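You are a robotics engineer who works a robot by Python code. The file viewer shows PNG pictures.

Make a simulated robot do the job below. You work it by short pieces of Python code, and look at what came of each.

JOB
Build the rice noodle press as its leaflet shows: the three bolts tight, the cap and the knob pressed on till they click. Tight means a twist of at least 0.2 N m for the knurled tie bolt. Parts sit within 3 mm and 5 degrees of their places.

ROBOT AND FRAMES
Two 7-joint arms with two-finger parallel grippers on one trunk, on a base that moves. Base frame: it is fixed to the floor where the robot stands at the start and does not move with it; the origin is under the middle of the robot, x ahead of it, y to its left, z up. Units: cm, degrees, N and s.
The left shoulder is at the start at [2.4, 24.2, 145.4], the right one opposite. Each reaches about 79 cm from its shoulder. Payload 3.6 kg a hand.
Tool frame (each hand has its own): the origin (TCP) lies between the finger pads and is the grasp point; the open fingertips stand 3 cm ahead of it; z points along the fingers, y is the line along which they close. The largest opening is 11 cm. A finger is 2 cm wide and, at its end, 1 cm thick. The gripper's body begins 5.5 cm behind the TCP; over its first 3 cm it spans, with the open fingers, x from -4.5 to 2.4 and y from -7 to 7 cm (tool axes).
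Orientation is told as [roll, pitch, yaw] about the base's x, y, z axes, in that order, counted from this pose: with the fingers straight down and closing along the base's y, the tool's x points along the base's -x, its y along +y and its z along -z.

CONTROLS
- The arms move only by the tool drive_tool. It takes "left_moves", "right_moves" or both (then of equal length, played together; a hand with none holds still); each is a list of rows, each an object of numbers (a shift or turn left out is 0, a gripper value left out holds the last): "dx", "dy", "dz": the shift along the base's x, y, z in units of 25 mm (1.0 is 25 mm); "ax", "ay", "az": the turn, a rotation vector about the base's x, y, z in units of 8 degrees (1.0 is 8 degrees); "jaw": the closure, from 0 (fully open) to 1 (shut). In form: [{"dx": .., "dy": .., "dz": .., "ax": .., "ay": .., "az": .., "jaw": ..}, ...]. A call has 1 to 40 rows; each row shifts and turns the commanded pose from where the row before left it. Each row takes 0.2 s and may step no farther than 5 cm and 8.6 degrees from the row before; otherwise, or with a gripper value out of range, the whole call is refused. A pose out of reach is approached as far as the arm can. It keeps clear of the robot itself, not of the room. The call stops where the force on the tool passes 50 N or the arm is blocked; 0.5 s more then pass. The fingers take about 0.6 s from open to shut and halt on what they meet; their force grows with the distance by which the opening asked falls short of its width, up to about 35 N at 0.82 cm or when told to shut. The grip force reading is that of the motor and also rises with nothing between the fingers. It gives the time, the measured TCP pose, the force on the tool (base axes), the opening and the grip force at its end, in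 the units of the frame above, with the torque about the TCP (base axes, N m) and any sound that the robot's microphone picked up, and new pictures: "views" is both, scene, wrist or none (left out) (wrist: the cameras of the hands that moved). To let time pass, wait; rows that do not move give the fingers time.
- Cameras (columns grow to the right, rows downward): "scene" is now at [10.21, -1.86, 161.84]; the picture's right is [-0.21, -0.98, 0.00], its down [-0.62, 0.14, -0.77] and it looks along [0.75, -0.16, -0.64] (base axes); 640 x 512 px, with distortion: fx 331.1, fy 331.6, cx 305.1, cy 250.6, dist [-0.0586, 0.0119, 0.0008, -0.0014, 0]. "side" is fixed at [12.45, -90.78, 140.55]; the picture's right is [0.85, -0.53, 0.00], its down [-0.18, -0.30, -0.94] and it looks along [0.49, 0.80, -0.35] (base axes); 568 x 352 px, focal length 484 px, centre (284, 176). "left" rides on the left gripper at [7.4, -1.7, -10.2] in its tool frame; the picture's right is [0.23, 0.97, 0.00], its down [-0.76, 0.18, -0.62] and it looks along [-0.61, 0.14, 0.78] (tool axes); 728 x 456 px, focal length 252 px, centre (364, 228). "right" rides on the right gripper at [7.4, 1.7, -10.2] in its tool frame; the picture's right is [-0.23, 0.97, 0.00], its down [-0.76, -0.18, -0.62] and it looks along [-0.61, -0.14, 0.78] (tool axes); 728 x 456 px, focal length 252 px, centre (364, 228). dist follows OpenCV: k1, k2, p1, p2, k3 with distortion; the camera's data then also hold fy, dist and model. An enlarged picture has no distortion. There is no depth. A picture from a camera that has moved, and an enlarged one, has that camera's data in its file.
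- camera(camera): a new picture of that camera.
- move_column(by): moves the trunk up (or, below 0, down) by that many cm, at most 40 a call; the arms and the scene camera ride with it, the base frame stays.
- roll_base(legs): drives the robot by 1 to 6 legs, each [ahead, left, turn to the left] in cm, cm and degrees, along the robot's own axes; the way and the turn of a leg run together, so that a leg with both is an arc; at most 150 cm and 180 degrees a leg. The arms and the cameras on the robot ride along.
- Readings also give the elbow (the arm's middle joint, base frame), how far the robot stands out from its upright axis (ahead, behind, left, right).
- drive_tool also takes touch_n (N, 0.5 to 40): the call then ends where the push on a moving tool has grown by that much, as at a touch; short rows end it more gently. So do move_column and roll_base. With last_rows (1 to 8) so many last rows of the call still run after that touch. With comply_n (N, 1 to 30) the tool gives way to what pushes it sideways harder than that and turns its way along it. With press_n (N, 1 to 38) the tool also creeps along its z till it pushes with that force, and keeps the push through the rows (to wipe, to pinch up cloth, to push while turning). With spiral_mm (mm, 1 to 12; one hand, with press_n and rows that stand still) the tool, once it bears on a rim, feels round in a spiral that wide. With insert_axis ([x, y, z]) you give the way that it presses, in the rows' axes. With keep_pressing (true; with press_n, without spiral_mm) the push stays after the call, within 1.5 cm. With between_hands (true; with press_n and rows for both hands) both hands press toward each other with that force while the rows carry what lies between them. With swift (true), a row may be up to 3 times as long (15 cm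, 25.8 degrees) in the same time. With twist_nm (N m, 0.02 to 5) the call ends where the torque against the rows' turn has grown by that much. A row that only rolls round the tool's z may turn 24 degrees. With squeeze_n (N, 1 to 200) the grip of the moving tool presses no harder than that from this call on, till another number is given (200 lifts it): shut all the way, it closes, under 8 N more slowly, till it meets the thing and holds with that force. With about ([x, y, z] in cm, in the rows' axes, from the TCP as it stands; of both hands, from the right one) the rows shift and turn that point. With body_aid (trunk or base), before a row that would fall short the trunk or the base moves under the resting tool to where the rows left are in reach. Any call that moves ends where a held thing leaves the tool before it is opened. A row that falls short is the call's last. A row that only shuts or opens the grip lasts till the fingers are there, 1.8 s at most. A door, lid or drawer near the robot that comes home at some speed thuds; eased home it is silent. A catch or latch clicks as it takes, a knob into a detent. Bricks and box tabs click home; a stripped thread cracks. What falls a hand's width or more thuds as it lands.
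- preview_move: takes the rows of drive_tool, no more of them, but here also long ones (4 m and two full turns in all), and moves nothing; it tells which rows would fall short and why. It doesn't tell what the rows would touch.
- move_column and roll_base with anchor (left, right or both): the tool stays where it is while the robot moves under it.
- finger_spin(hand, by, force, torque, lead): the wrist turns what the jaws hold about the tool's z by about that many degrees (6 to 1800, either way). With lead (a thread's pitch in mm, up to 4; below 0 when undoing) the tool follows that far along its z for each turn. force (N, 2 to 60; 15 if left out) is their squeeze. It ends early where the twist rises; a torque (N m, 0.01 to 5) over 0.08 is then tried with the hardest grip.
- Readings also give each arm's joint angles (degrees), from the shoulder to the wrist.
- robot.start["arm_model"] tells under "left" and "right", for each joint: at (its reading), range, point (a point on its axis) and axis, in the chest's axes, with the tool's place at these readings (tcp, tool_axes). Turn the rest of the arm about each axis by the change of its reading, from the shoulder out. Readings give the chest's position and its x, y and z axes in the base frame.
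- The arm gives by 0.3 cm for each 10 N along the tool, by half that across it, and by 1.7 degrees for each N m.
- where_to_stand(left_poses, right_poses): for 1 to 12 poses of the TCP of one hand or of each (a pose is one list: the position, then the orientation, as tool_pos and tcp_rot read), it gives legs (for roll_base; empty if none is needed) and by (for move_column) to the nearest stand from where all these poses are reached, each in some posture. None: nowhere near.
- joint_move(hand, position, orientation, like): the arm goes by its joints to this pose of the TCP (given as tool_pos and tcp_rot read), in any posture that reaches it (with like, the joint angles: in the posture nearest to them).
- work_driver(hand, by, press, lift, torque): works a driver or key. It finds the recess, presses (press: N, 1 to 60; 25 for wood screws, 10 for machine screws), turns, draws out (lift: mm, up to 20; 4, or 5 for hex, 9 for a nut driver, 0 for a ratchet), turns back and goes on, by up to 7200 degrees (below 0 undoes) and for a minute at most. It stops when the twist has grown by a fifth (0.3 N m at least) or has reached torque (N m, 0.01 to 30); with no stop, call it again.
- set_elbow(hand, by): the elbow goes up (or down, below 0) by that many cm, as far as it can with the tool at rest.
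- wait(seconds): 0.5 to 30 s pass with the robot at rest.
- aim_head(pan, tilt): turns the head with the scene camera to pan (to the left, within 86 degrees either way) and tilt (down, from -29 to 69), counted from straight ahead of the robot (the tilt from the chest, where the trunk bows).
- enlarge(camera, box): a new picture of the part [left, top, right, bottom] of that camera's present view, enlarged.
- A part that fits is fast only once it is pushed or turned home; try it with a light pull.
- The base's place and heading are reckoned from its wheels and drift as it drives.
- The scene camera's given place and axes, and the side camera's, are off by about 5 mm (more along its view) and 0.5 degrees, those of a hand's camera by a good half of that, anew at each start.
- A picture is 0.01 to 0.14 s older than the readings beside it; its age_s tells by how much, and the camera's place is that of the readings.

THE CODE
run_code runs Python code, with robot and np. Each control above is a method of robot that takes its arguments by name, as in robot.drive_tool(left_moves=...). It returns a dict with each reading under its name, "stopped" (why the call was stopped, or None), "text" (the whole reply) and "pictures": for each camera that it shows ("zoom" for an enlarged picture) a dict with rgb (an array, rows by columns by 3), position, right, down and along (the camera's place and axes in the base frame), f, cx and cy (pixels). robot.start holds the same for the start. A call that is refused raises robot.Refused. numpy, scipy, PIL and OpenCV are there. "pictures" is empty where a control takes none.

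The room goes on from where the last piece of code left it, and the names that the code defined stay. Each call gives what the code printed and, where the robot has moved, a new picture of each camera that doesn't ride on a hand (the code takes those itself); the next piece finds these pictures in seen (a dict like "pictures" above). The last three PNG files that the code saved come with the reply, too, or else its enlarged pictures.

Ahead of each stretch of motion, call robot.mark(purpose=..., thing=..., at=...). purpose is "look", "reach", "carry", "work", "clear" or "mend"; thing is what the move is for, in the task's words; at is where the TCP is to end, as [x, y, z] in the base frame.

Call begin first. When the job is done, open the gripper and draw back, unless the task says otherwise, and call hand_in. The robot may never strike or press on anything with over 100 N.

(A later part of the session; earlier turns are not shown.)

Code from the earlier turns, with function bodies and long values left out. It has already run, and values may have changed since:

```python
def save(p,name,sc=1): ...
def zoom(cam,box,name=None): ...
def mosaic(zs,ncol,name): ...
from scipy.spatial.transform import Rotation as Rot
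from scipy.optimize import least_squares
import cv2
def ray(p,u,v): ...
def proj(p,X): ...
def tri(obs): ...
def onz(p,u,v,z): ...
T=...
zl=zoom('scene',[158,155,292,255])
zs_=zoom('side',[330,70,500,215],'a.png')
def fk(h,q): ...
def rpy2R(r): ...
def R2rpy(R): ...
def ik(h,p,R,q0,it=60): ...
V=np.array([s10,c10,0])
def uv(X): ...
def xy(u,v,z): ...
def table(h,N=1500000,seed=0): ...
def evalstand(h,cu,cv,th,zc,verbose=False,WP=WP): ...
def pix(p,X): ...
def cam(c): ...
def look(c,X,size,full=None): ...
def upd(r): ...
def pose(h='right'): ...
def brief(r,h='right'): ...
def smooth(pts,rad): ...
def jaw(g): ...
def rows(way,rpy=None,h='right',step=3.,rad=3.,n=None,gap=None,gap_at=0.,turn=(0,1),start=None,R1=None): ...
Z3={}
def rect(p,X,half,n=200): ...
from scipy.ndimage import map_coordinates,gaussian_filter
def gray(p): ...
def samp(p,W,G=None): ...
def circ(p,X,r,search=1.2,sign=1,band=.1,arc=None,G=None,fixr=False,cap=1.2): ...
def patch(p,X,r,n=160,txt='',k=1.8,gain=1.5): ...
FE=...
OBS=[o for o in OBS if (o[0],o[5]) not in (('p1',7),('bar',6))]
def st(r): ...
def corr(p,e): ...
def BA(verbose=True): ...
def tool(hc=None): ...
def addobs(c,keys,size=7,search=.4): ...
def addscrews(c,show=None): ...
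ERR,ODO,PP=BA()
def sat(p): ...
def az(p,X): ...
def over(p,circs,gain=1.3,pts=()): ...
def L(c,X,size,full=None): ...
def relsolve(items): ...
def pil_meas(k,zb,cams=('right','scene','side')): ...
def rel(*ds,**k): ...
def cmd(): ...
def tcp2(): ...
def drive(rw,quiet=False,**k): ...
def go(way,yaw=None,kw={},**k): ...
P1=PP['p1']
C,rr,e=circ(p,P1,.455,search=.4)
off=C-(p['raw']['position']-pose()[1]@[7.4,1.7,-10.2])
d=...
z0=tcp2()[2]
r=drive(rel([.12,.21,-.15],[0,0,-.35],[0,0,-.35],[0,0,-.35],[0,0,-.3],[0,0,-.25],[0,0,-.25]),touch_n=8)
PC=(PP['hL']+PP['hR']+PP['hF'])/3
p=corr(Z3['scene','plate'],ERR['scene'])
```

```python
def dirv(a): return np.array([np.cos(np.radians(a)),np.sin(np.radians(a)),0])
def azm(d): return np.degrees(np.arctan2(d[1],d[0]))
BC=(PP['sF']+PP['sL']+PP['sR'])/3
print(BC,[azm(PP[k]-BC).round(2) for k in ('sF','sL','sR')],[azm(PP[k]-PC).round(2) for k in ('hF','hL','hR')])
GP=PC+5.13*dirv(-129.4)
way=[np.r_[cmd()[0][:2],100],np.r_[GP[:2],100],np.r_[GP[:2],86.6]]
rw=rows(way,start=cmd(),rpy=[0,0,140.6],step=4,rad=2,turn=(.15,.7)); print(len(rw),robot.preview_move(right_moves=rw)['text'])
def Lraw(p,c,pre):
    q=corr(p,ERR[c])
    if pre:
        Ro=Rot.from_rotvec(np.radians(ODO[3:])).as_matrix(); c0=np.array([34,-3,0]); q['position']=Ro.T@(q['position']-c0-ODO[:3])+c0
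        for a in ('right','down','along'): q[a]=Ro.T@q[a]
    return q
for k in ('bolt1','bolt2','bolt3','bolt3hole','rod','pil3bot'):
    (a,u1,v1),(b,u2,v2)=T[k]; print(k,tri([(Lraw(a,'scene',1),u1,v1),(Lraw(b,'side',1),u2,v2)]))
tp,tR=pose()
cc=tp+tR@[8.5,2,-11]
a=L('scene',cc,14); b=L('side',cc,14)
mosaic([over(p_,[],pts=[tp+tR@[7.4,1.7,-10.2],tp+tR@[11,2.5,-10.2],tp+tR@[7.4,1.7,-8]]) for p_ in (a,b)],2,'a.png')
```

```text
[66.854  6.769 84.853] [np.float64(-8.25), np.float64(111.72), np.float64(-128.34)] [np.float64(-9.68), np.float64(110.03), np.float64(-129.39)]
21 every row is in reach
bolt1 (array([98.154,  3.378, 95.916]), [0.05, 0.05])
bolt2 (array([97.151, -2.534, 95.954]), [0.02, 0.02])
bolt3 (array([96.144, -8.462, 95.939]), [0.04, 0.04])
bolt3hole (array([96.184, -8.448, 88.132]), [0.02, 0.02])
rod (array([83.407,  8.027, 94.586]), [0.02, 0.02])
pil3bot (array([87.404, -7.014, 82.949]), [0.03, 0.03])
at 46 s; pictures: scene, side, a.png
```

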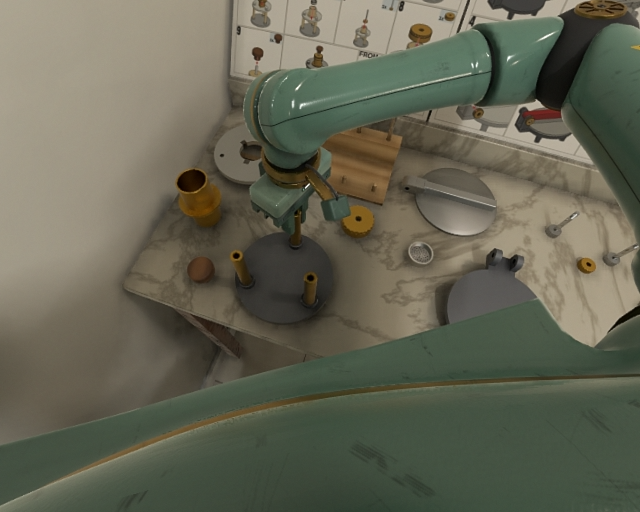

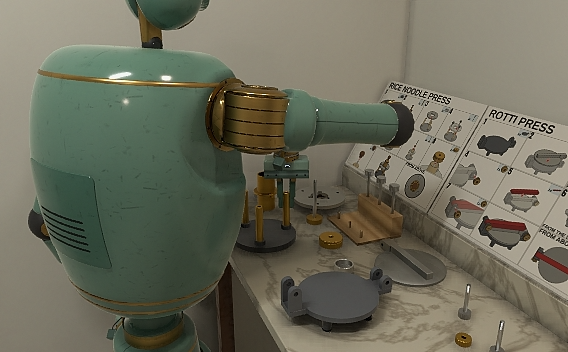

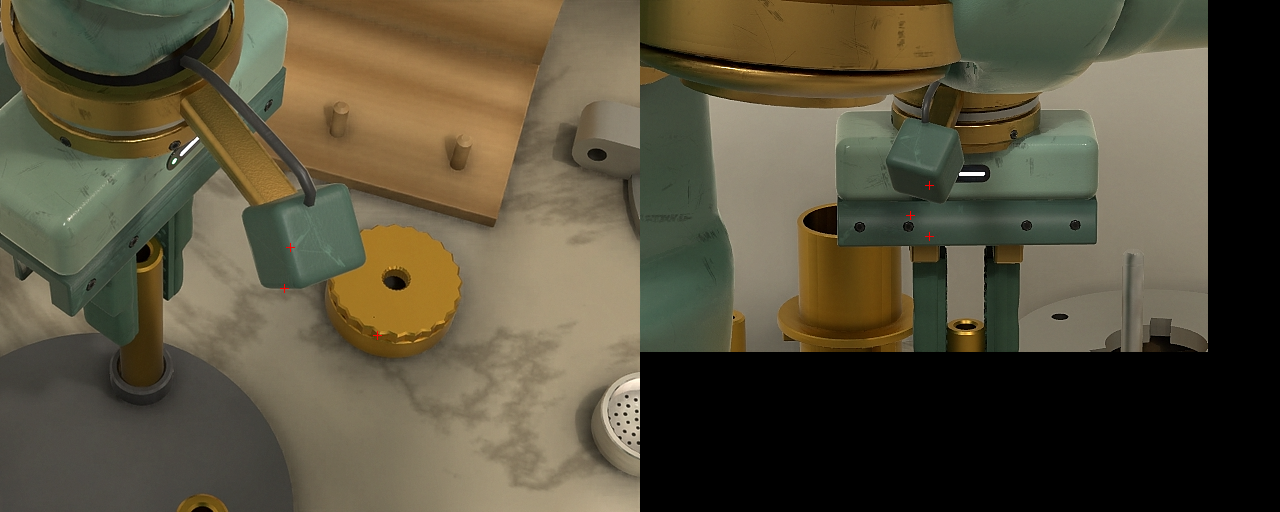

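```python
robot.mark(purpose='clear',thing='pillar',at=[73,5.9,100])
drive([dict(jaw=jaw(3.6))],quiet=True)
robot.mark(purpose='reach',thing='top plate',at=[float(GP[0]),float(GP[1]),86.6])
r=go([np.r_[cmd()[0][:2],100],np.r_[GP[:2],100],np.r_[GP[:2],89]],yaw=140.6,step=4,rad=2,turn=(.17,.75),gap=7.5,gap_at=.15)
def holes(c,HP,size=5,search=.5,r0=.455):
    f_=cam(c); out={}; ims=[]
    for k,X in HP.items():
        try: p=L(c,X,size,f_)
        except Exception as e: print(k,e); continue
        C,rr,e=circ(p,X,r0,search=search); print(c,k,C,C-X,round(rr,3),round(e,3)); ims.append(patch(p,C,rr,220,f'{c} {k} {rr:.2f} {e:.3f}',k=2.6)); out[k]=(p,C,rr,e)
    return out,ims
o1,i1=holes('right',{k:PP[k] for k in ('hF','hL','hR')})
o2,i2=holes('scene',{k:np.r_[PP[k][:2],93.75] for k in ('sF','sL','sR')})
o3,i3=holes('side',{k:np.r_[PP[k][:2],93.75] for k in ('sF','sL','sR')})
mosaic(i1+i2+i3,3,'a.png'); save(cam('right'),'h.png',1.5); print(tcp2(),cmd()[0],cam('right')['position']-pose()[1]@[7.4,1.7,-10.2])
mosaic([L('scene',GP+[0,0,3],16),L('side',GP+[0,0,3],16)],2,'b.png')
```

```text
stopped: None | t 51.0
  tool_pos [88.66 14.07 88.92];  tcp_rot [  0.2  -0.1 140.3];  force [-1.   0.5 -0.7];  wrist_torque [-0.01  0.02  0.  ];  finger_gap 7.56;  grasp_force 0.0;  joint angles [  74.9    7.9  -75.5   57.6   99.4 -105.8  -35.5];  elbow [ 77.07 -12.32 110.69];
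  >> right joints allow a turn about the tool's z of: [210.0, -130.0]
right hF [97.769 16.92  84.608] [-0.338 -0.127  0.   ] 0.453 0.0
right hL [89.998 24.436 84.489] [0.068 0.534 0.   ] 0.412 0.037
right hR [87.797 13.178 84.54 ] [-0.323 -0.113  0.   ] 0.455 0.0
scene sF [72.831  5.819 93.75 ] [-0.164 -0.059  0.   ] 0.459 0.007
scene sL [64.449 12.559 93.75 ] [-0.111  0.033  0.   ] 0.472 0.011
scene sR [62.921  1.913 93.75 ] [-0.085  0.01   0.   ] 0.452 0.0
side sF [72.801  5.648 93.75 ] [-0.195 -0.231  0.   ] 0.442 0.009
side sL [64.422 12.466 93.75 ] [-0.138 -0.06   0.   ] 0.485 0.019
side sR [62.872  1.727 93.75 ] [-0.134 -0.176  0.   ] 0.433 0.01
[88.668 14.014 88.939] [88.758 14.085 88.982] [88.676 13.959 88.957]
at 51 s; pictures: scene, side, a.png, h.png, b.png
```

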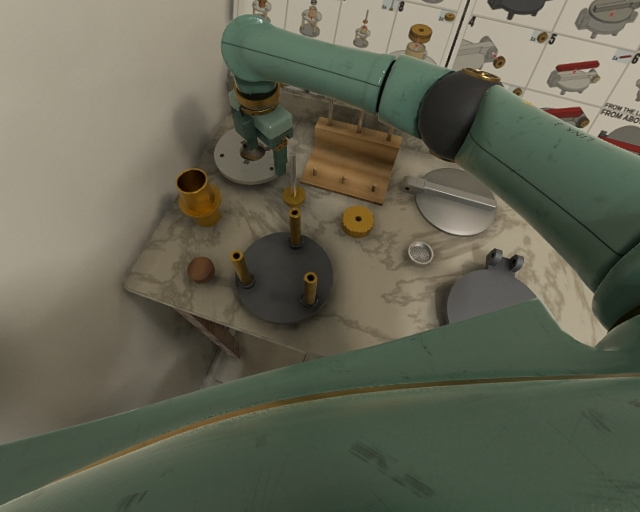

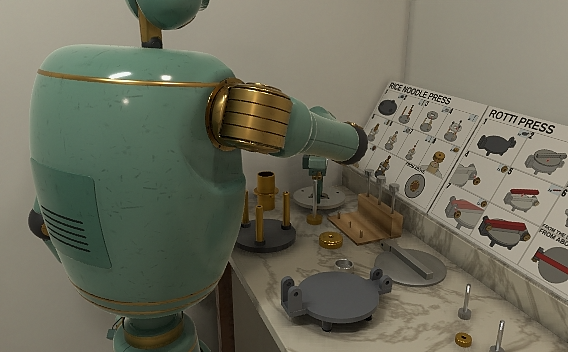

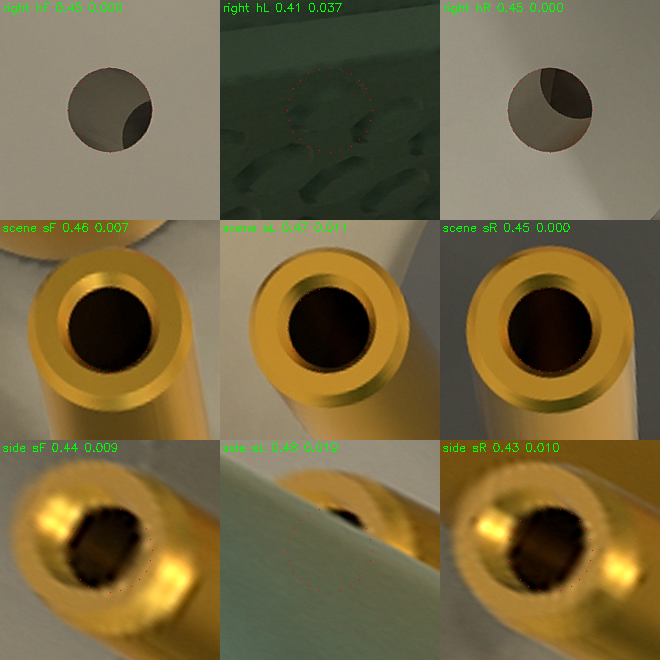

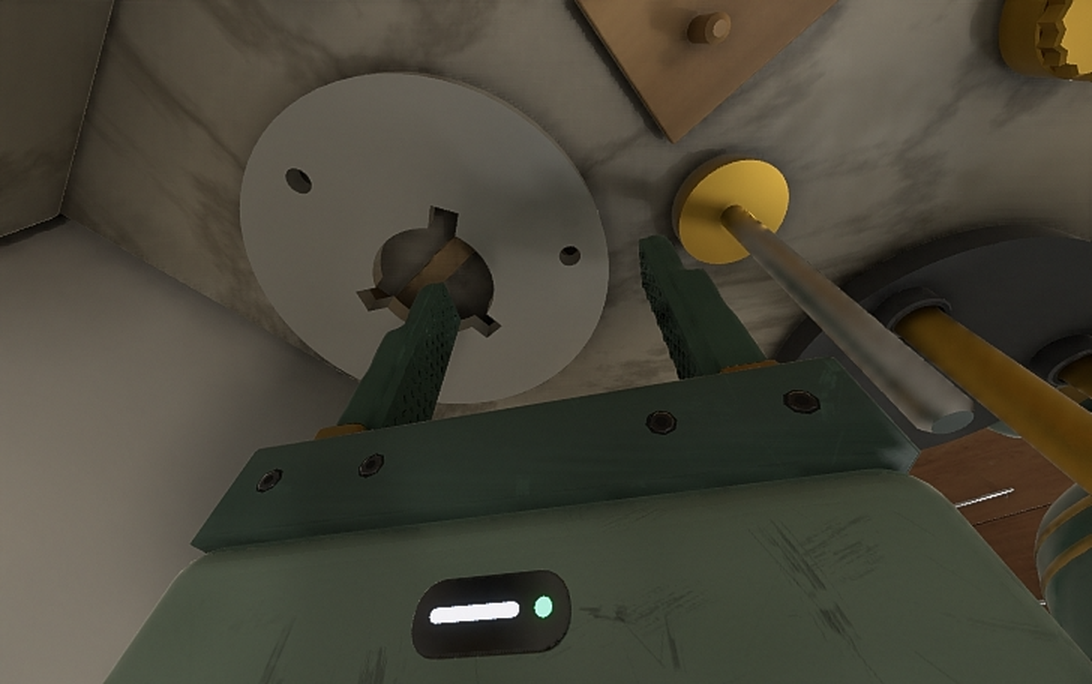

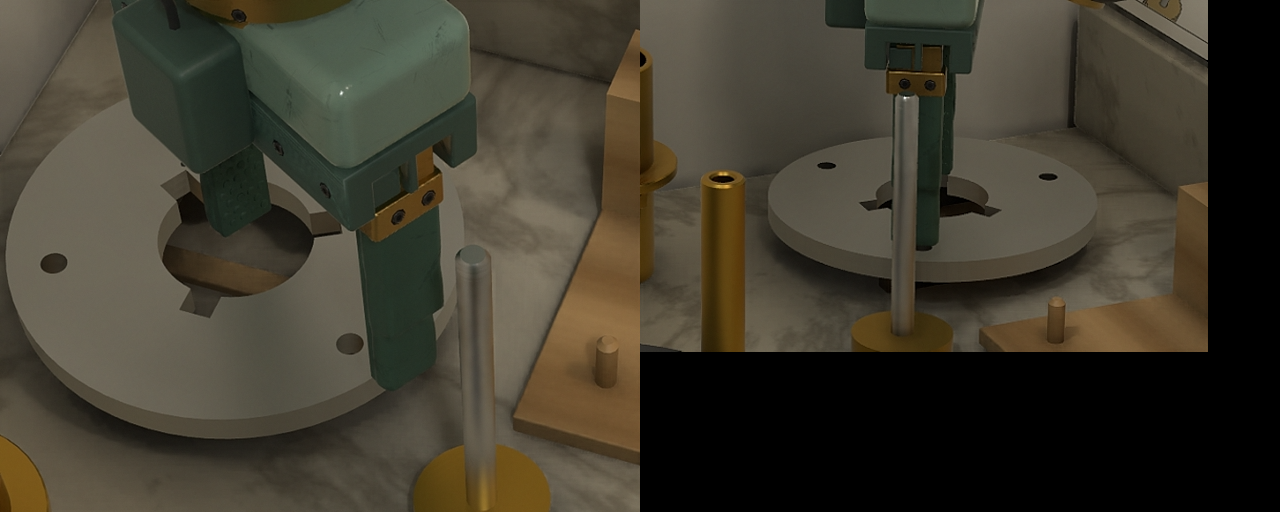

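```python
r=drive(rel([-.1,.02,-.5],[-.1,.02,-.5],[0,0,-.45],[0,0,-.4],[0,0,-.25],[0,0,-.2],[0,0,-.15]),touch_n=4)
print(tcp2(),cmd()[0])
mosaic([over(L('right',PC+1.5*dirv(-129),6),[],2),over(L('scene',PC+3*dirv(-129),10),[],2),over(L('side',PC+7*dirv(-129),5),[],2)],2,'b.png')
```

```text
stopped: None | t 52.5
  tool_pos [88.4  14.08 86.56];  tcp_rot [  0.1  -0.1 140.3];  force [0.5 0.  0. ];  wrist_torque [ 0.    0.02 -0.04];  finger_gap 7.56;  grasp_force 0.1;  joint angles [  72.8    7.   -75.9   55.5   96.4 -102.6  -37.9];  elbow [ 76.4  -12.18 109.5 ];
  >> right joints allow a turn about the tool's z of: [210.0, -130.0]
[88.419 14.106 86.645] [88.516 14.12  86.566]
at 53 s; pictures: scene, side, b.png
```

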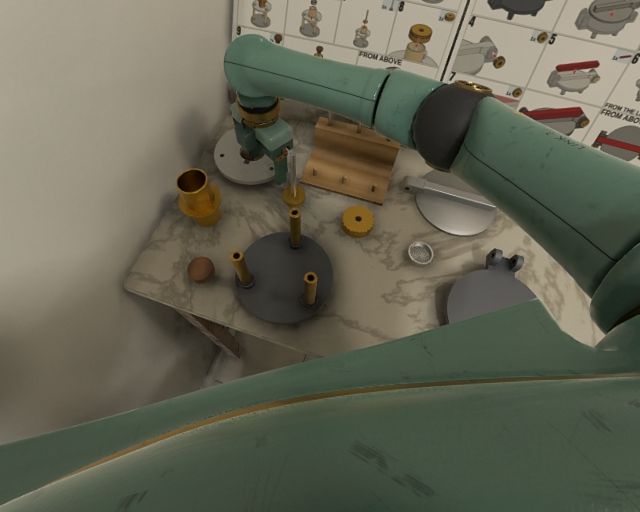

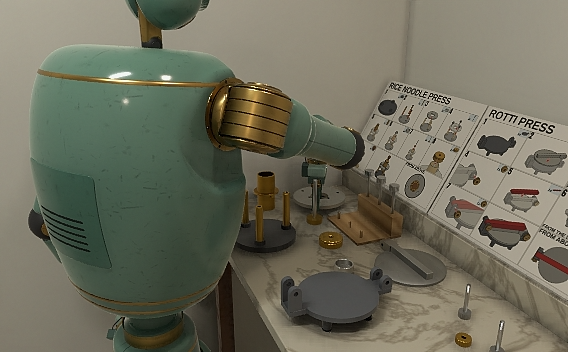

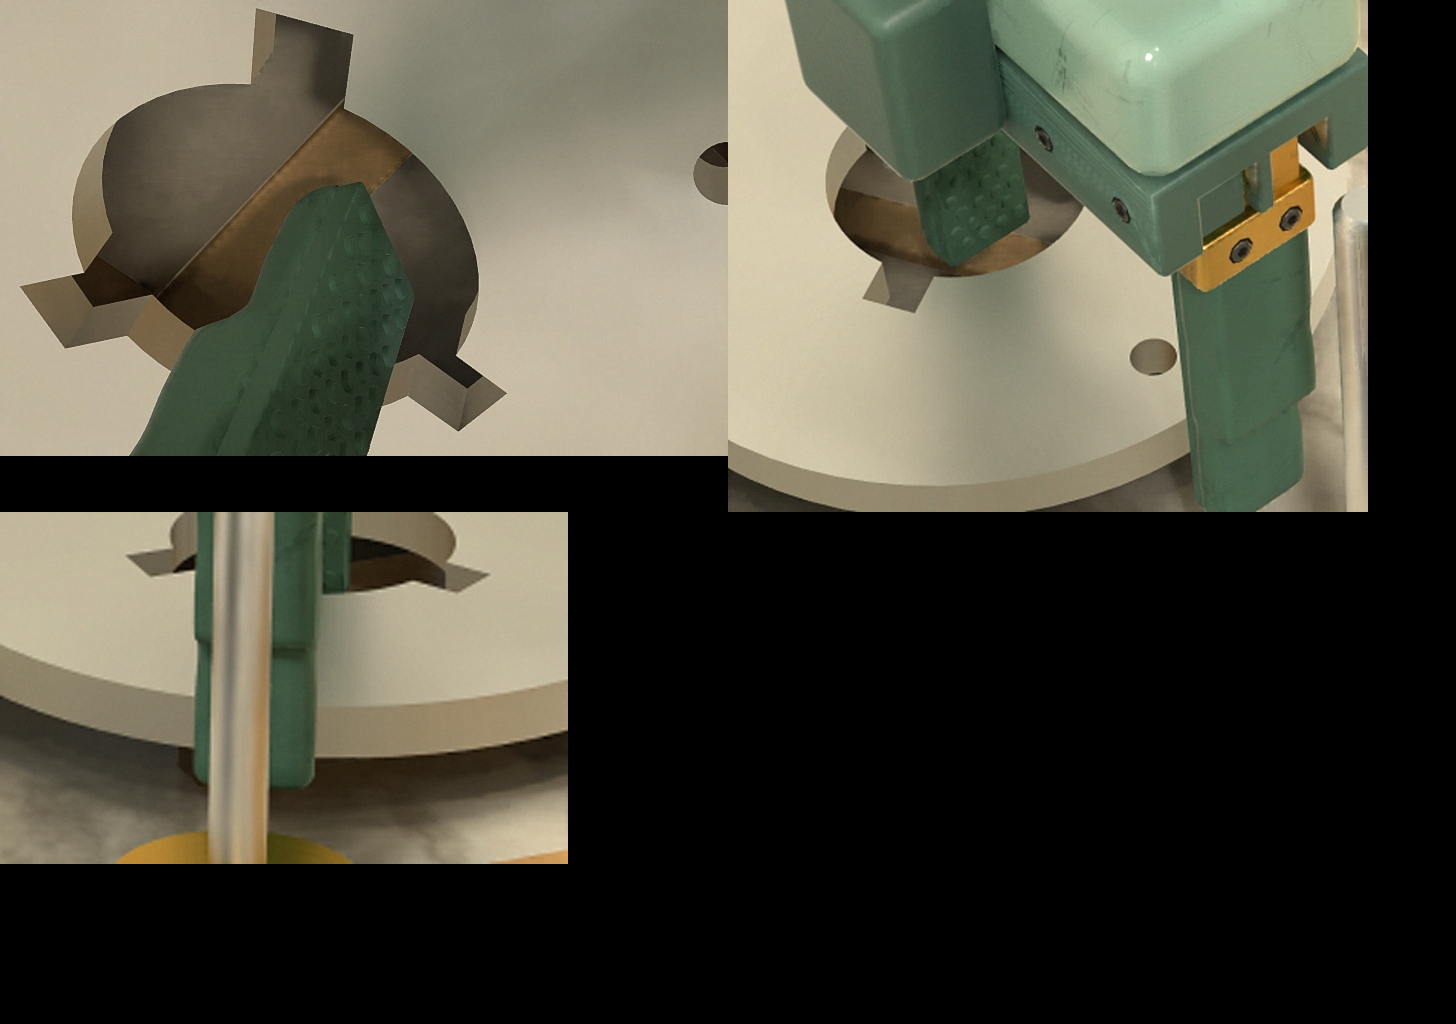

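```python
drive([dict(dz=-.13/2.5,jaw=jaw(6.0)),dict(jaw=1.0)],squeeze_n=200)
def plate_model():
    E=[] # point, outward direction (dark side -> sign)
    for a in (0,120,240):
        for t in range(0,360,15): E.append((6.2*dirv(a)+.45*dirv(t),dirv(t),1))
    for t in range(0,360,4): E.append((7.8*dirv(t),dirv(t),0))
    for t in range(0,360,5):
        if abs((t%120)-60)>16: E.append((2.66*dirv(t),dirv(t),0))
    return np.array([e[0] for e in E]),np.array([e[1] for e in E]),np.array([e[2] for e in E])
PM=plate_model()
def green(p,W):
    q=proj(p,W); a=p['rgb'].astype(float); g=gaussian_filter((a[...,1]-a[...,0])/(a[...,1]+a[...,0]+8),1)
    return ~(map_coordinates(g,[q[...,1]-.5,q[...,0]-.5],order=1,cval=1)<.04)
def fitplate(ps,x0,free=(0,1,2,3,4,5),bands=(.4,.2,.08,.05),M=None):
    P,N,SG=M or PM; x=np.array(x0,float); free=list(free)
    def RT(x): return Rot.from_rotvec(np.radians([x[3],x[4],0])).as_matrix()@Rot.from_euler('z',x[5],degrees=True).as_matrix(),x[:3]
    for band in bands:
        R,t=RT(x); W=P@R.T+t; Nw=N@R.T; rs=np.arange(-band,band+1e-6,.005); dat=[]
        for p in ps:
            I=lambda o: samp(p,W[:,None]+Nw[:,None]*(rs+o)[None,:,None])
            e=np.nan_to_num(I(.025)-I(-.025)); e=np.where(SG[:,None]==0,abs(e),e); e=gaussian_filter(e,(0,2)); j=e.argmax(1)
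            Q=W+Nw*rs[j][:,None]; ok=(e.max(1)>.12)&(j>0)&(j<len(rs)-1)&~green(p,Q+.12*Nw)&~green(p,Q-.12*Nw)
            dat.append((p['position'],Q[ok]-p['position'],ok))
        def res(a):
            y=x.copy(); y[free]=a; R,t=RT(y); out=[]
            for o,d,ok in dat:
                ol=R.T@(o-t); dl=d@R; q=ol+dl*((P[ok][:,2]-ol[2])/dl[:,2])[:,None]; out.append(((q-P[ok])*N[ok]).sum(1))
            return np.concatenate(out)
        s=least_squares(res,x[free],loss='cauchy',f_scale=max(.012,band/8)); x[free]=s.x
    R,t=RT(x); return x,R,float(np.median(abs(s.fun))),len(s.fun)
def showplate(p,x,R,extra=(),gain=1.8,M=None):
    im=over(p,extra,gain)
    for q in proj(p,(M or PM)[0]@R.T+x[:3]): cv2.circle(im,(int(q[0]),int(q[1])),1,(255,0,255),-1)
    return im
ph=L('right',PC,17); x,R_,e,n=fitplate([ph],[PC[0]-.33,PC[1]-.1,84.55,0,0,-9.5]); print(x,e,n); im0=showplate(ph,x,R_)
robot.mark(purpose='carry',thing='top plate',at=[63.7,2.7,96.8])
go([cmd()[0]+[0,0,4]],step=1.5)
ph=L('right',PC+[0,0,4],17); x1,R1_,e,n=fitplate([ph],x+[0,0,4,0,0,0]); print(x1,e,n)
mosaic([im0,showplate(ph,x1,R1_),L('side',PC+[0,0,2],12),L('scene',PC+[0,0,2],18)],2,'a.png')
```

```text
stopped: None | t 53.5
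  tool_pos [88.46 14.05 86.56];  tcp_rot [  0.   -0.4 140.8];  force [ 0.2 -0.5  1.3];  wrist_torque [-0.14  0.19 -0.01];  finger_gap 5.24;  grasp_force 34.3;  joint angles [  72.7    6.8  -75.7   55.    96.3 -102.4  -38.7];  elbow [ 76.43 -11.89 109.23];
  >> right joints allow a turn about the tool's z of: [210.0, -130.0]
[91.554 18.047 84.517  0.015  0.236 -8.216] 0.004785090867021041 127
stopped: None | t 54.8
  tool_pos [88.5  14.19 90.47];  tcp_rot [  0.4  -0.3 140.8];  force [-0.1  0.4 -2.9];  wrist_torque [-0.13  0.18 -0.02];  finger_gap 5.19;  grasp_force 33.4;  joint angles [  76.     8.2  -75.    59.1  101.5 -108.6  -33.8];  elbow [ 77.41 -12.26 111.38];
  >> right joints allow a turn about the tool's z of: [210.0, -140.0]
[91.48  18.253 88.191  0.038  1.69  -6.74 ] 0.0049692194430159065 130
at 55 s; pictures: scene, side, a.png
```

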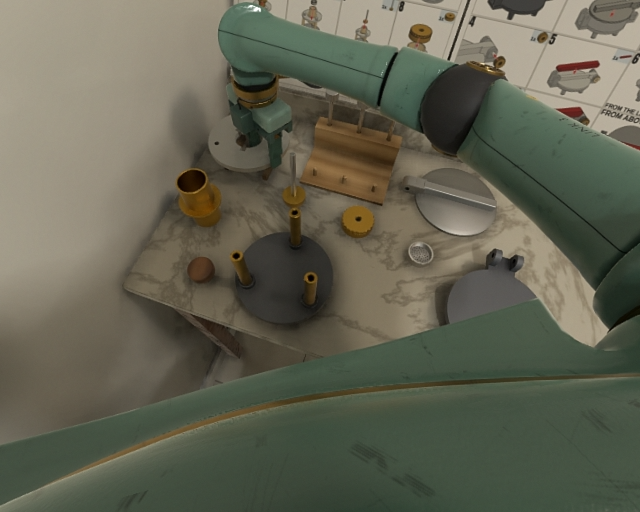

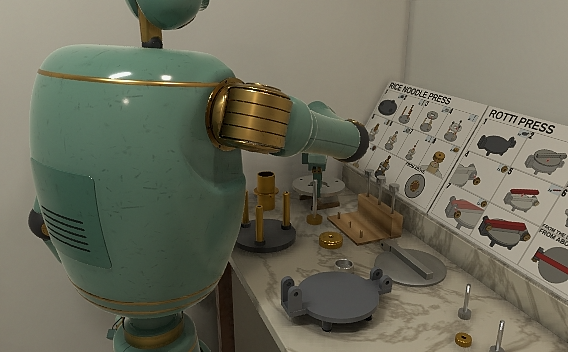

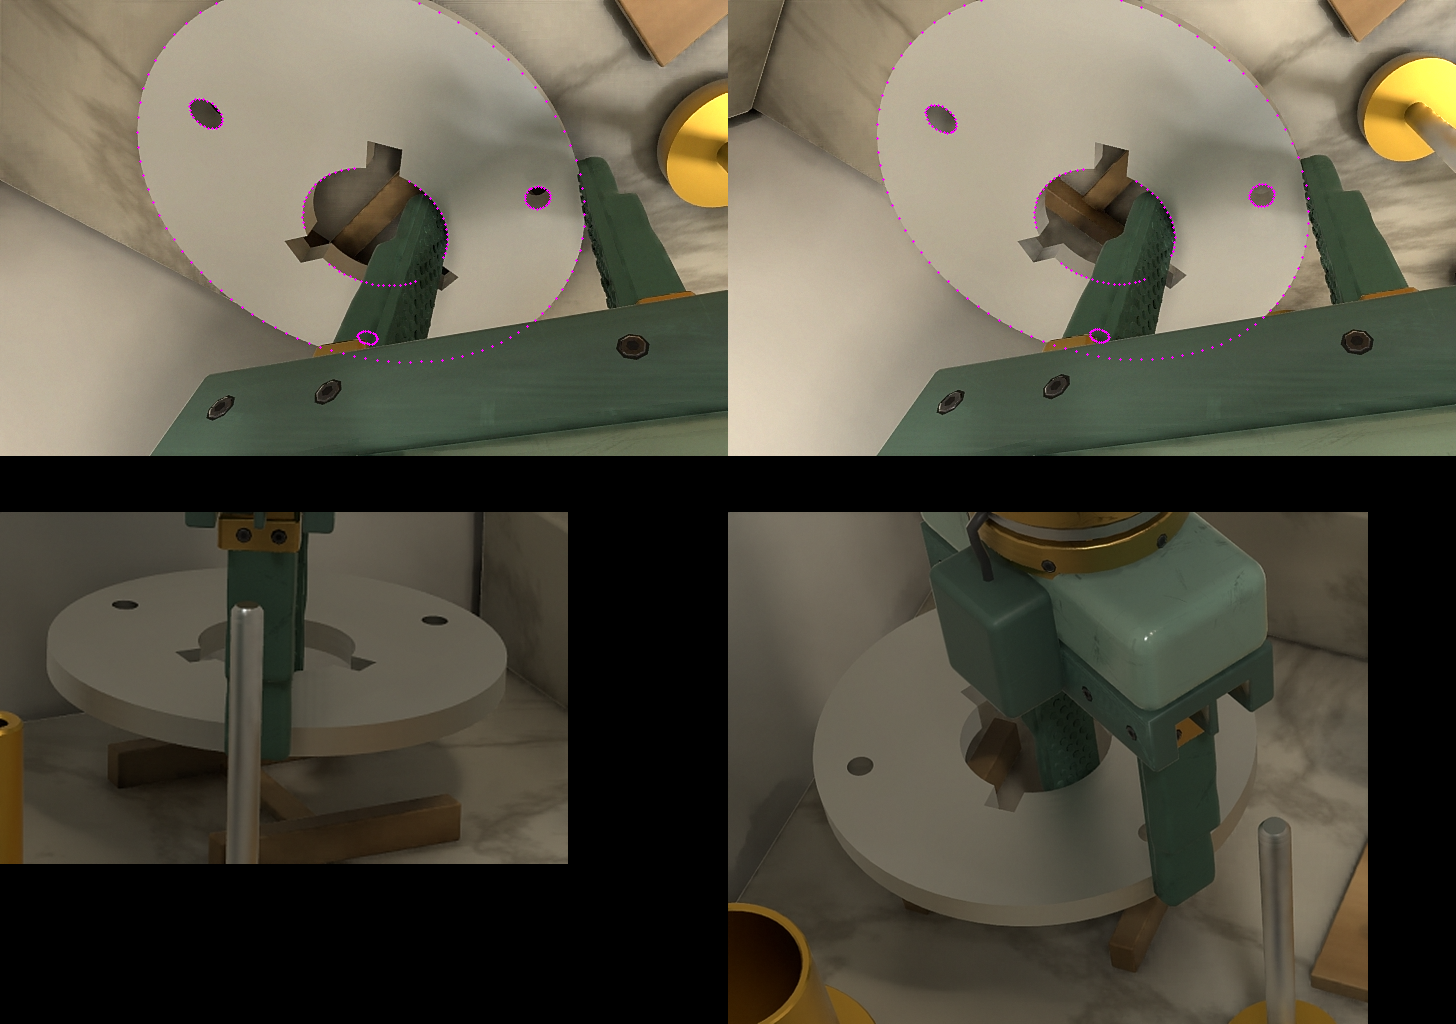

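```python
def camtcp(): return cam('right')['position']-pose()[1]@[7.4,1.7,-10.2]
def Rz(a): return Rot.from_euler('z',a,degrees=True).as_matrix()
dR=Rz(-8.3)@R1_.T
tg=np.r_[BC[:2],96.2]+dR@(camtcp()-x1[:3]); print(tg,Rot.from_matrix(dR).as_rotvec(degrees=True))
r=go([np.r_[cmd()[0][:2],100.2],np.r_[tg[:2],100.2],tg],R1=dR@cmd()[1],step=3,rad=[1.5,1.5])
ph=L('right',np.r_[BC[:2],96.2],17); x2,R2_,e,n=fitplate([ph],[BC[0],BC[1],96.2,0,0,-8.3],bands=(.6,.4,.2,.08,.05)); print(x2,e,n)
ps=L('scene',np.r_[BC[:2],95],18); x3,R3_,e,n=fitplate([ps],x2); print(x3,e,n)
pd=L('side',np.r_[BC[:2],93],12)
mosaic([showplate(ph,x2,R2_),showplate(ps,x3,R3_),showplate(pd,x2,R2_),cam('right')],2,'a.png')
```

```text
[63.683  2.716 98.299] [-0.061 -1.69  -1.56 ]
stopped: None | t 58.2
  tool_pos [63.69  2.77 98.16];  tcp_rot [ -0.8   1.1 139.2];  force [ 0.3 -0.2 -4.9];  wrist_torque [-0.16  0.15  0.01];  finger_gap 5.19;  grasp_force 33.3;  joint angles [  87.5   24.6  -91.3  133.2  116.7 -113.9   30.8];  elbow [ 80.44 -20.33 116.69];
  >> right joints allow a turn about the tool's z of: [110.0, -230.0]
[66.885  6.777 95.994  0.01  -0.158 -8.46 ] 0.004568086492760918 117
[ 67.148   6.734  95.629   2.428  -3.582 -10.588] 0.008154708757685647 81
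at 58 s; pictures: scene, side, a.png
```

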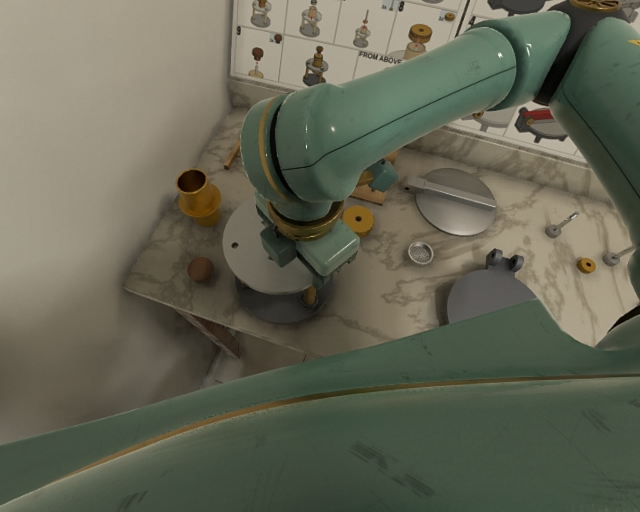

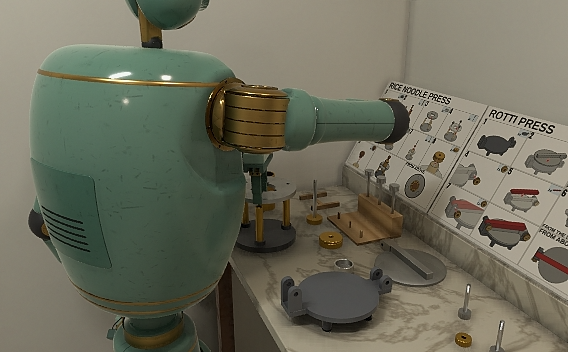

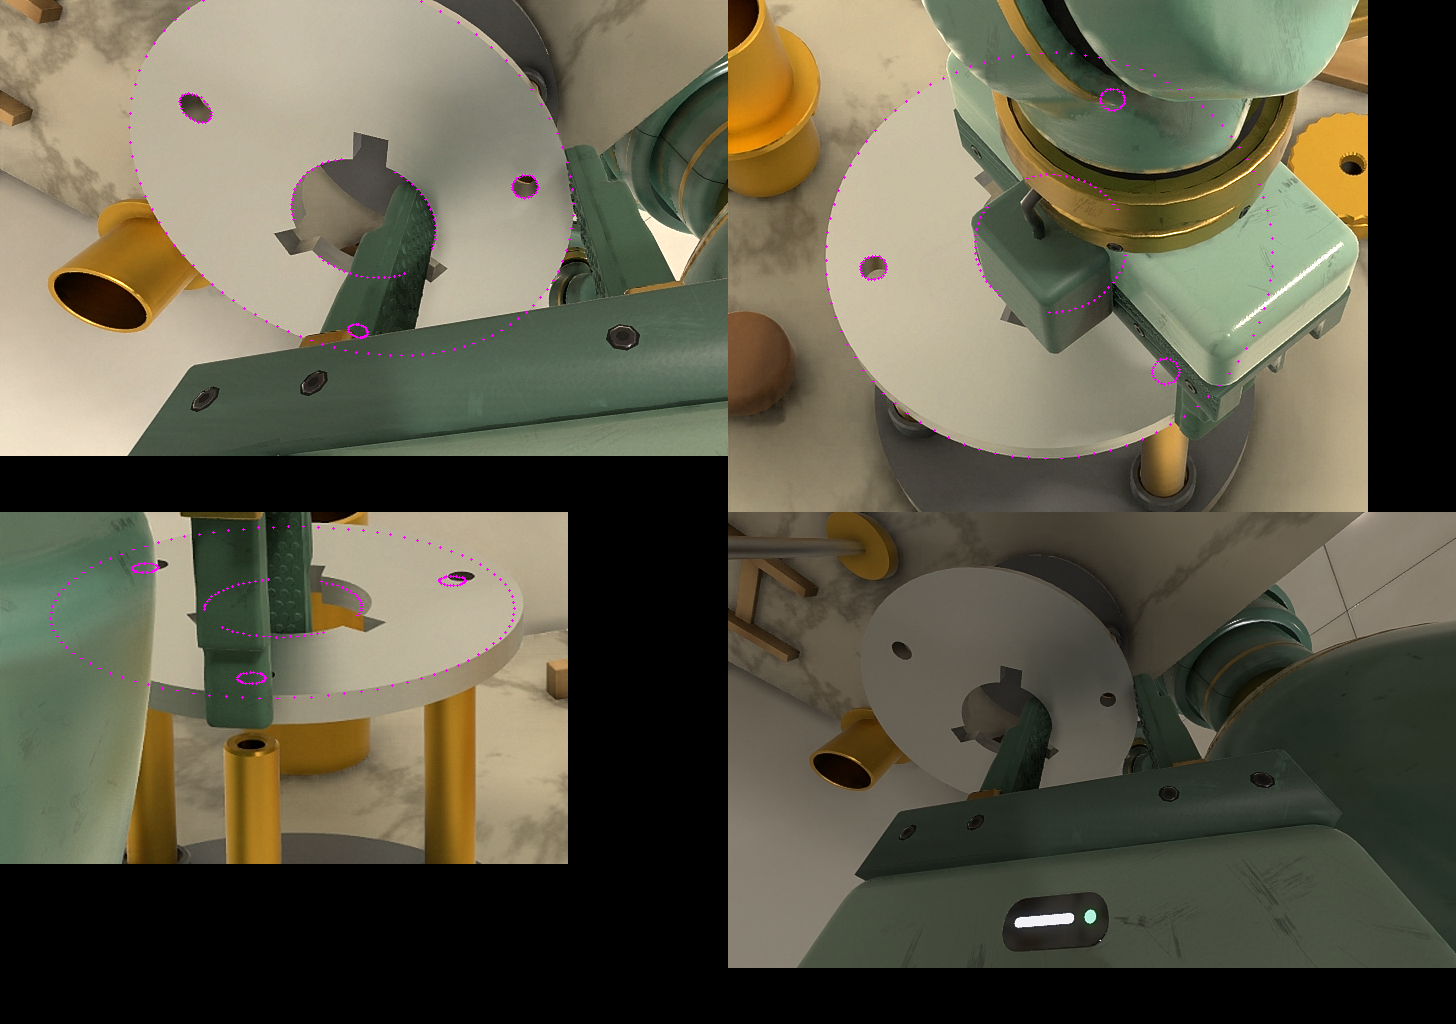

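```python
CAPH=None
def scene_ref():
    f_=cam('scene'); out=[]
    p=L('scene',PP['bar'],8,f_); C,rr,e=circ(p,PP['bar'],2.25,search=.3); print(' ref bar',C-PP['bar'],round(rr,3),round(e,3))
    p=L('scene',PP['sR'],5,f_); a=az(p,PP['sR']); C,rr,e=circ(p,PP['sR']+[0,0,.1],1.055,search=.3,arc=[(a-110,a+110)],fixr=True,cap=.6,band=.05); print(' ref sR',C-PP['sR'],round(e,3))
    return C-PP['sR']-[0,0,.1]
so=scene_ref()
HP={k:x2[:3]+R2_@(6.2*dirv(a)) for k,a in (('sF',0),('sL',120),('sR',240))}
o2,i2=holes('scene',{'sL':HP['sL']}); o3,i3=holes('side',{'sF':HP['sF'],'top':np.r_[PP['sR'][:2],93.72]},search=.6); o1,i1=holes('right',{k:HP[k] for k in ('sF','sR')},size=3)
print(relsolve([(o2['sL'][0],HP['sL'],o2['sL'][1]-so),(o3['sF'][0],HP['sF'],o3['sF'][1])]))
x4,R4_,e,n=fitplate([pd],x2+[.25,0,0,0,0,0],free=(0,1),bands=(.3,.2,.1)); print(x4,e,n)
mosaic(i1+i2+i3,5,'a.png')
pk=L('right',PP['sR'],8); mosaic([showplate(pd,x4,R4_),over(pk,[(PP['sR']+[0,0,.1],1.055),(PP['sR'],1.35),(np.r_[BC[:2],83.95],8.1)],2.5)],2,'b.png')
```

```text
ref bar [-0.028 -0.017  0.   ] 2.296 0.005
 ref sR [-0.014  0.002  0.1  ] 0.0
scene sL [64.973 12.509 95.989] [ 0.365 -0.036  0.   ] 0.458 0.0
side sF [73.523  6.065 96.011] [0.505 0.2   0.   ] 0.452 0.005
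side top [62.908  1.791 93.72 ] [-0.097 -0.112  0.   ] 0.433 0.01
right sF [73.013  5.866 96.011] [-0.004  0.001  0.   ] 0.459 0.0
right sR [63.026  1.918 95.983] [-0.002 -0.004  0.   ] 0.457 0.0
[ 0.323 -0.077  0.125]
[67.365  6.949 95.994  0.01  -0.158 -8.46 ] 0.014184524017334731 86
at 58 s; pictures: a.png, b.png
```

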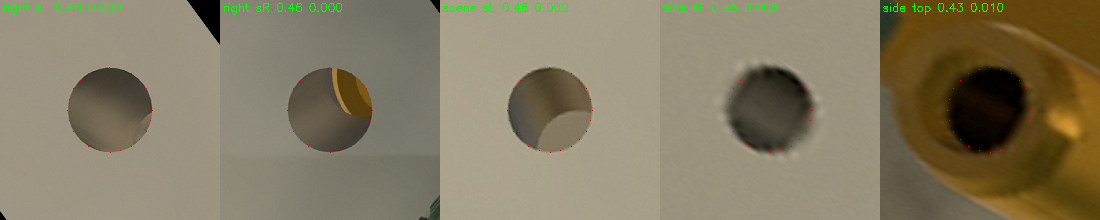

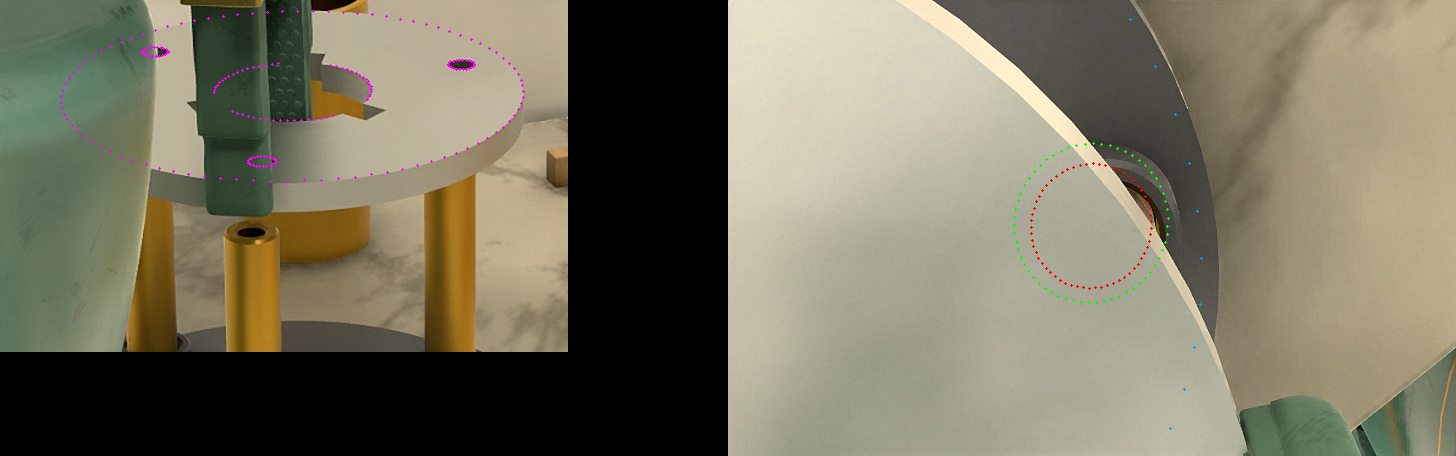

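```python
rw=rel([-.2,.04,-.35],[-.17,.02,-.4],[0,0,-.3]); rw[0]['az']=.15/8
drive(rw)
def plate_meas(x0,zp=93.72):
    ph=L('right',x0[:3],17); x,R,e,n=fitplate([ph],x0); print('hand',x,e,n)
    so=scene_ref(); HP={k:x[:3]+R@(6.2*dirv(a)) for k,a in (('sF',0),('sL',120),('sR',240))}
    o2,i2=holes('scene',{'sL':HP['sL']},size=3,search=.6); o3,i3=holes('side',{'sF':HP['sF']},search=.7); o1,i1=holes('right',{k:HP[k] for k in ('sF','sR')},size=2)
    d=relsolve([(o2['sL'][0],HP['sL'],o2['sL'][1]-so),(o3['sF'][0],HP['sF'],o3['sF'][1])]); print('frame',d,'plate-base',x[:3]+d-BC)
    ims=[]
    for p,C,rr,e in (o1['sF'],o1['sR'],o2['sL']):
        X=np.r_[C[:2],zp]; im=np.clip(rect(p,X,1.3,440)*2.2,0,255).astype(np.uint8)
        for r_,col in ((.45,(255,0,0)),(.55,(0,255,0)),(.8,(0,160,255))):
            for a in np.radians(np.arange(0,360,6)): cv2.circle(im,(int(round(219.5*(1+np.cos(a)*r_/1.3))),int(round(219.5*(1+np.sin(a)*r_/1.3)))),1,col,-1)
        ims.append(im)
    mosaic(ims,3,'a.png'); return x,d
x5,d5=plate_meas(x2+[-.37,.06,-1.05,0,0,0],zp=93.64)
```

```text
stopped: None | t 59.2
  tool_pos [63.34  2.86 97.13];  tcp_rot [ -0.8   1.1 139.3];  force [-0.5 -0.1 -4.6];  wrist_torque [-0.17  0.14 -0.01];  finger_gap 5.19;  grasp_force 33.2;  joint angles [  85.    24.1  -91.3  133.   115.  -115.1   31.6];  elbow [ 80.52 -20.09 115.39];
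  >> right joints allow a turn about the tool's z of: [100.0, -220.0]
hand [66.593  6.725 95.109  0.135 -0.389 -8.482] 0.005091711417578826 119
 ref bar [-0.02  -0.011  0.   ] 2.297 0.005
 ref sR [-0.015 -0.005  0.1  ] 0.0
scene sL [64.643 12.541 95.107] [0.324 0.048 0.   ] 0.455 0.0
side sF [73.032  5.777 95.148] [ 0.307 -0.034  0.   ] 0.448 0.005
right sF [72.723  5.812 95.148] [-0.002  0.001  0.   ] 0.458 0.0
right sR [62.732  1.865 95.071] [-0.003 -0.006  0.   ] 0.456 0.0
frame [ 0.362  0.066 -0.047] plate-base [ 0.101  0.022 10.21 ]
at 59 s; pictures: scene, side, a.png
```

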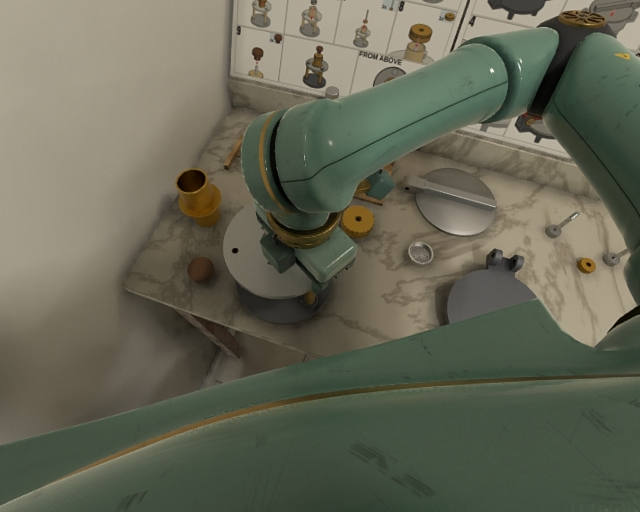

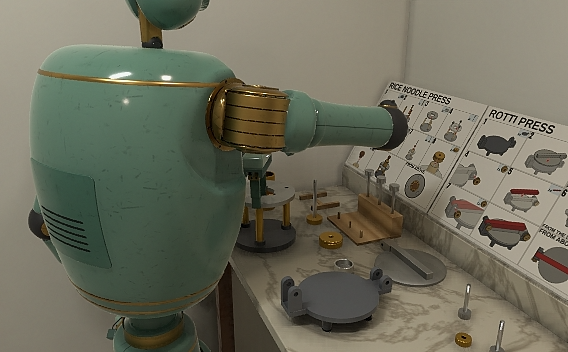

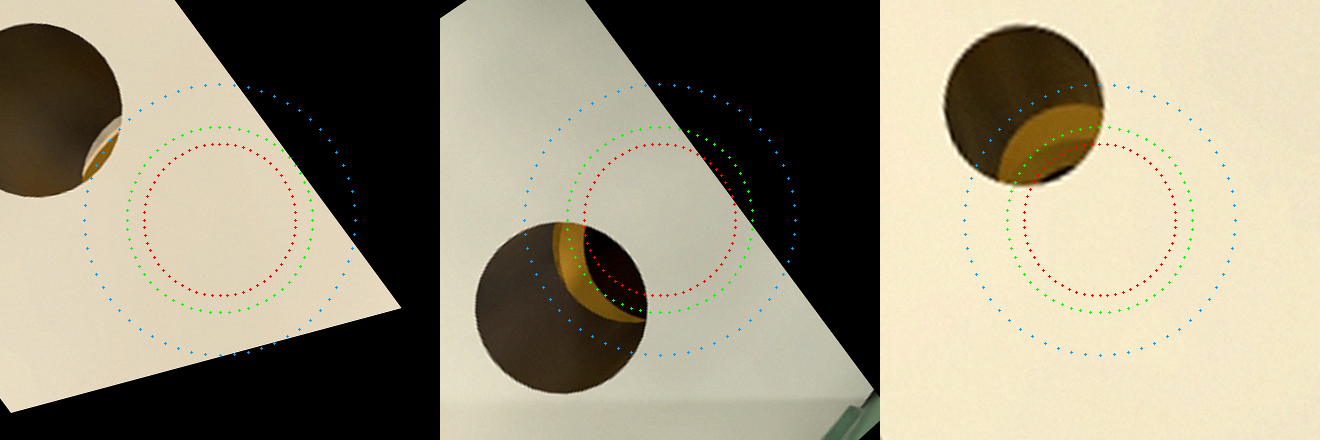

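```python
rw=rel([-.11,-.01,-.08],[0,0,-.12],[0,0,-.12],[0,0,-.1],[0,0,-.08]); rw[0]['az']=.12/8
drive(rw,touch_n=8)
x5,d5=plate_meas(x5+[-.1,0,-.3,0,0,0],zp=93.64)
```

```text
stopped: None | t 60.3
  tool_pos [63.2   2.69 96.9 ];  tcp_rot [ -0.7   1.  139.2];  force [ 0.3 -0.5  1.5];  wrist_torque [-0.25  0.2   0.03];  finger_gap 5.19;  grasp_force 33.1;  joint angles [  84.6   24.   -91.7  133.   114.4 -115.    31.8];  elbow [ 80.25 -20.25 115.23];
  >> right joints allow a turn about the tool's z of: [90.0, -220.0]
hand [66.374  6.738 94.96   0.097 -0.238 -8.538] 0.0051134776124872805 120
 ref bar [-0.017 -0.023  0.   ] 2.296 0.005
 ref sR [-0.004 -0.006  0.1  ] 0.0
scene sL [64.425 12.465 94.961] [ 0.319 -0.043  0.   ] 0.452 0.0
side sF [72.723  5.524 94.984] [ 0.218 -0.294  0.   ] 0.444 0.005
right sF [72.503  5.816 94.984] [-0.002 -0.001  0.   ] 0.457 0.0
right sR [62.51   1.885 94.936] [-0.001 -0.003  0.   ] 0.456 0.0
frame [ 0.39   0.005 -0.14 ] plate-base [-0.09  -0.027  9.968]
at 60 s; pictures: scene, side, a.png
```

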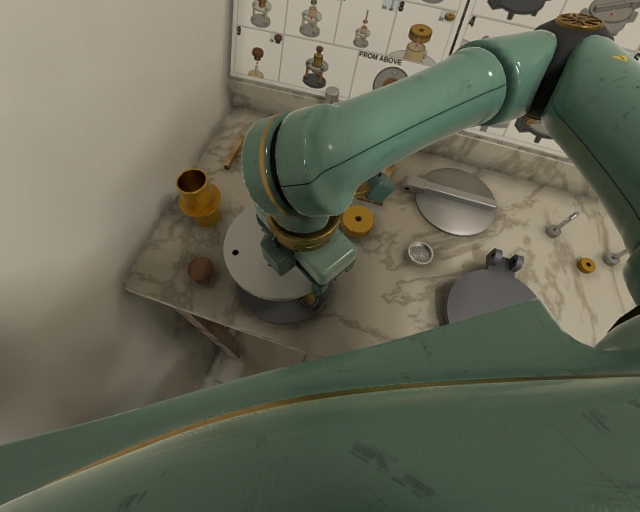

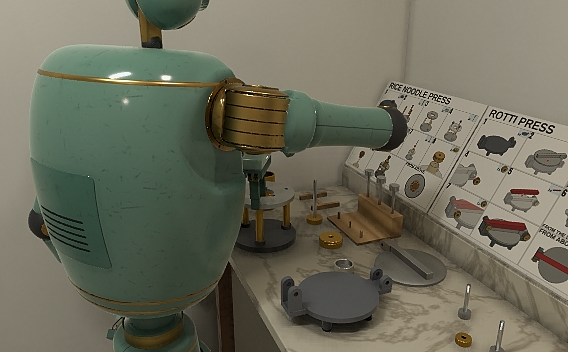

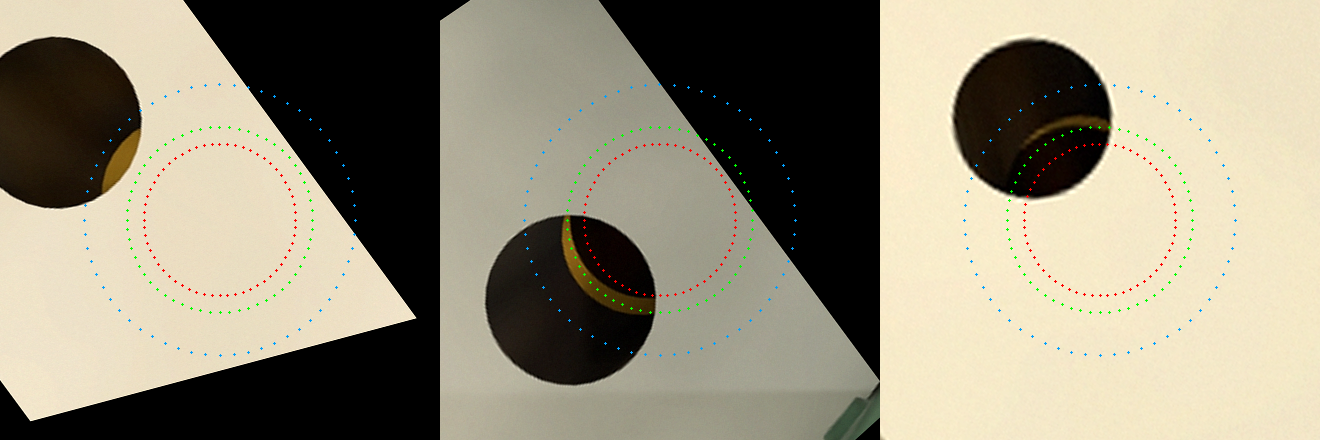

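```python
robot.mark(purpose='clear',thing='top plate',at=[63.2,2.7,103])
drive([dict(jaw=jaw(5.7)),dict(jaw=jaw(6.8))])
x6,d6=plate_meas(x5,zp=93.8)
PP['qF']=np.r_[PP['sF'][:2],94.8]; PP['qL']=np.r_[PP['sL'][:2],94.8]; PP['qR']=np.r_[PP['sR'][:2],94.8]
for k in ('qF','qL','qR'): FE[k]=(PP[k].copy(),'',.455)
FE['bar']=(FE['bar'][0],'barrel',2.28)
n0=len(OBS)
ims=addobs('right','qF qR',size=3,search=.6)+addobs('right','bar',size=8,search=.6)+addobs('scene','qL bar')+addobs('side','qF',search=.6)
mosaic(ims,6,'b.png')
for nm,a,b in (('TL',(12,57),(222,24)),('BL',(47,470),(113,226))): print(nm,uv(tri([(Lraw(zl,'scene',1),*a),(Lraw(zs_,'side',1),*b)])[0]))
```

```text
stopped: None | t 62.0
  tool_pos [63.18  2.71 96.92];  tcp_rot [ -0.7   1.  139.2];  force [ 0.6 -0.3  0.9];  wrist_torque [-0.01  0.02  0.01];  finger_gap 6.79;  grasp_force 0.0;  joint angles [  84.7   23.9  -91.7  133.   114.6 -114.9   31.7];  elbow [ 80.48 -20.48 115.13];
  >> right joints allow a turn about the tool's z of: [90.0, -220.0]
hand [66.401  6.731 94.958  0.14   0.151 -8.475] 0.0056526959919735295 135
 ref bar [-0.03  -0.025  0.   ] 2.295 0.005
 ref sR [-0.015 -0.004  0.1  ] 0.0
scene sL [64.41  12.445 94.979] [ 0.284 -0.054  0.   ] 0.45 0.0
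side sF [72.692  5.45  94.94 ] [ 0.159 -0.368  0.   ] 0.441 0.005
right sF [72.532  5.819 94.94 ] [-0.001  0.002  0.   ] 0.457 0.0
right sR [62.542  1.881 94.957] [-0.002  0.003  0.   ] 0.457 0.0
frame [ 0.379  0.001 -0.173] plate-base [-0.075 -0.037  9.933]
right qF [-0.403  0.041  0.   ] 0.461 0.0
right qR [-0.523  0.043  0.   ] 0.463 0.0
right bar [-0.315  0.313  0.   ] 2.305 0.005
scene qL [-0.066 -0.023  0.   ] 0.451 0.0
scene bar [-0.028 -0.024  0.   ] 2.294 0.005
side qF [-0.118 -0.131  0.   ] 0.444 0.007
TL [116.255  44.454 115.601]
BL [101.51   44.345  89.822]
at 62 s; pictures: scene, side, a.png, b.png
```

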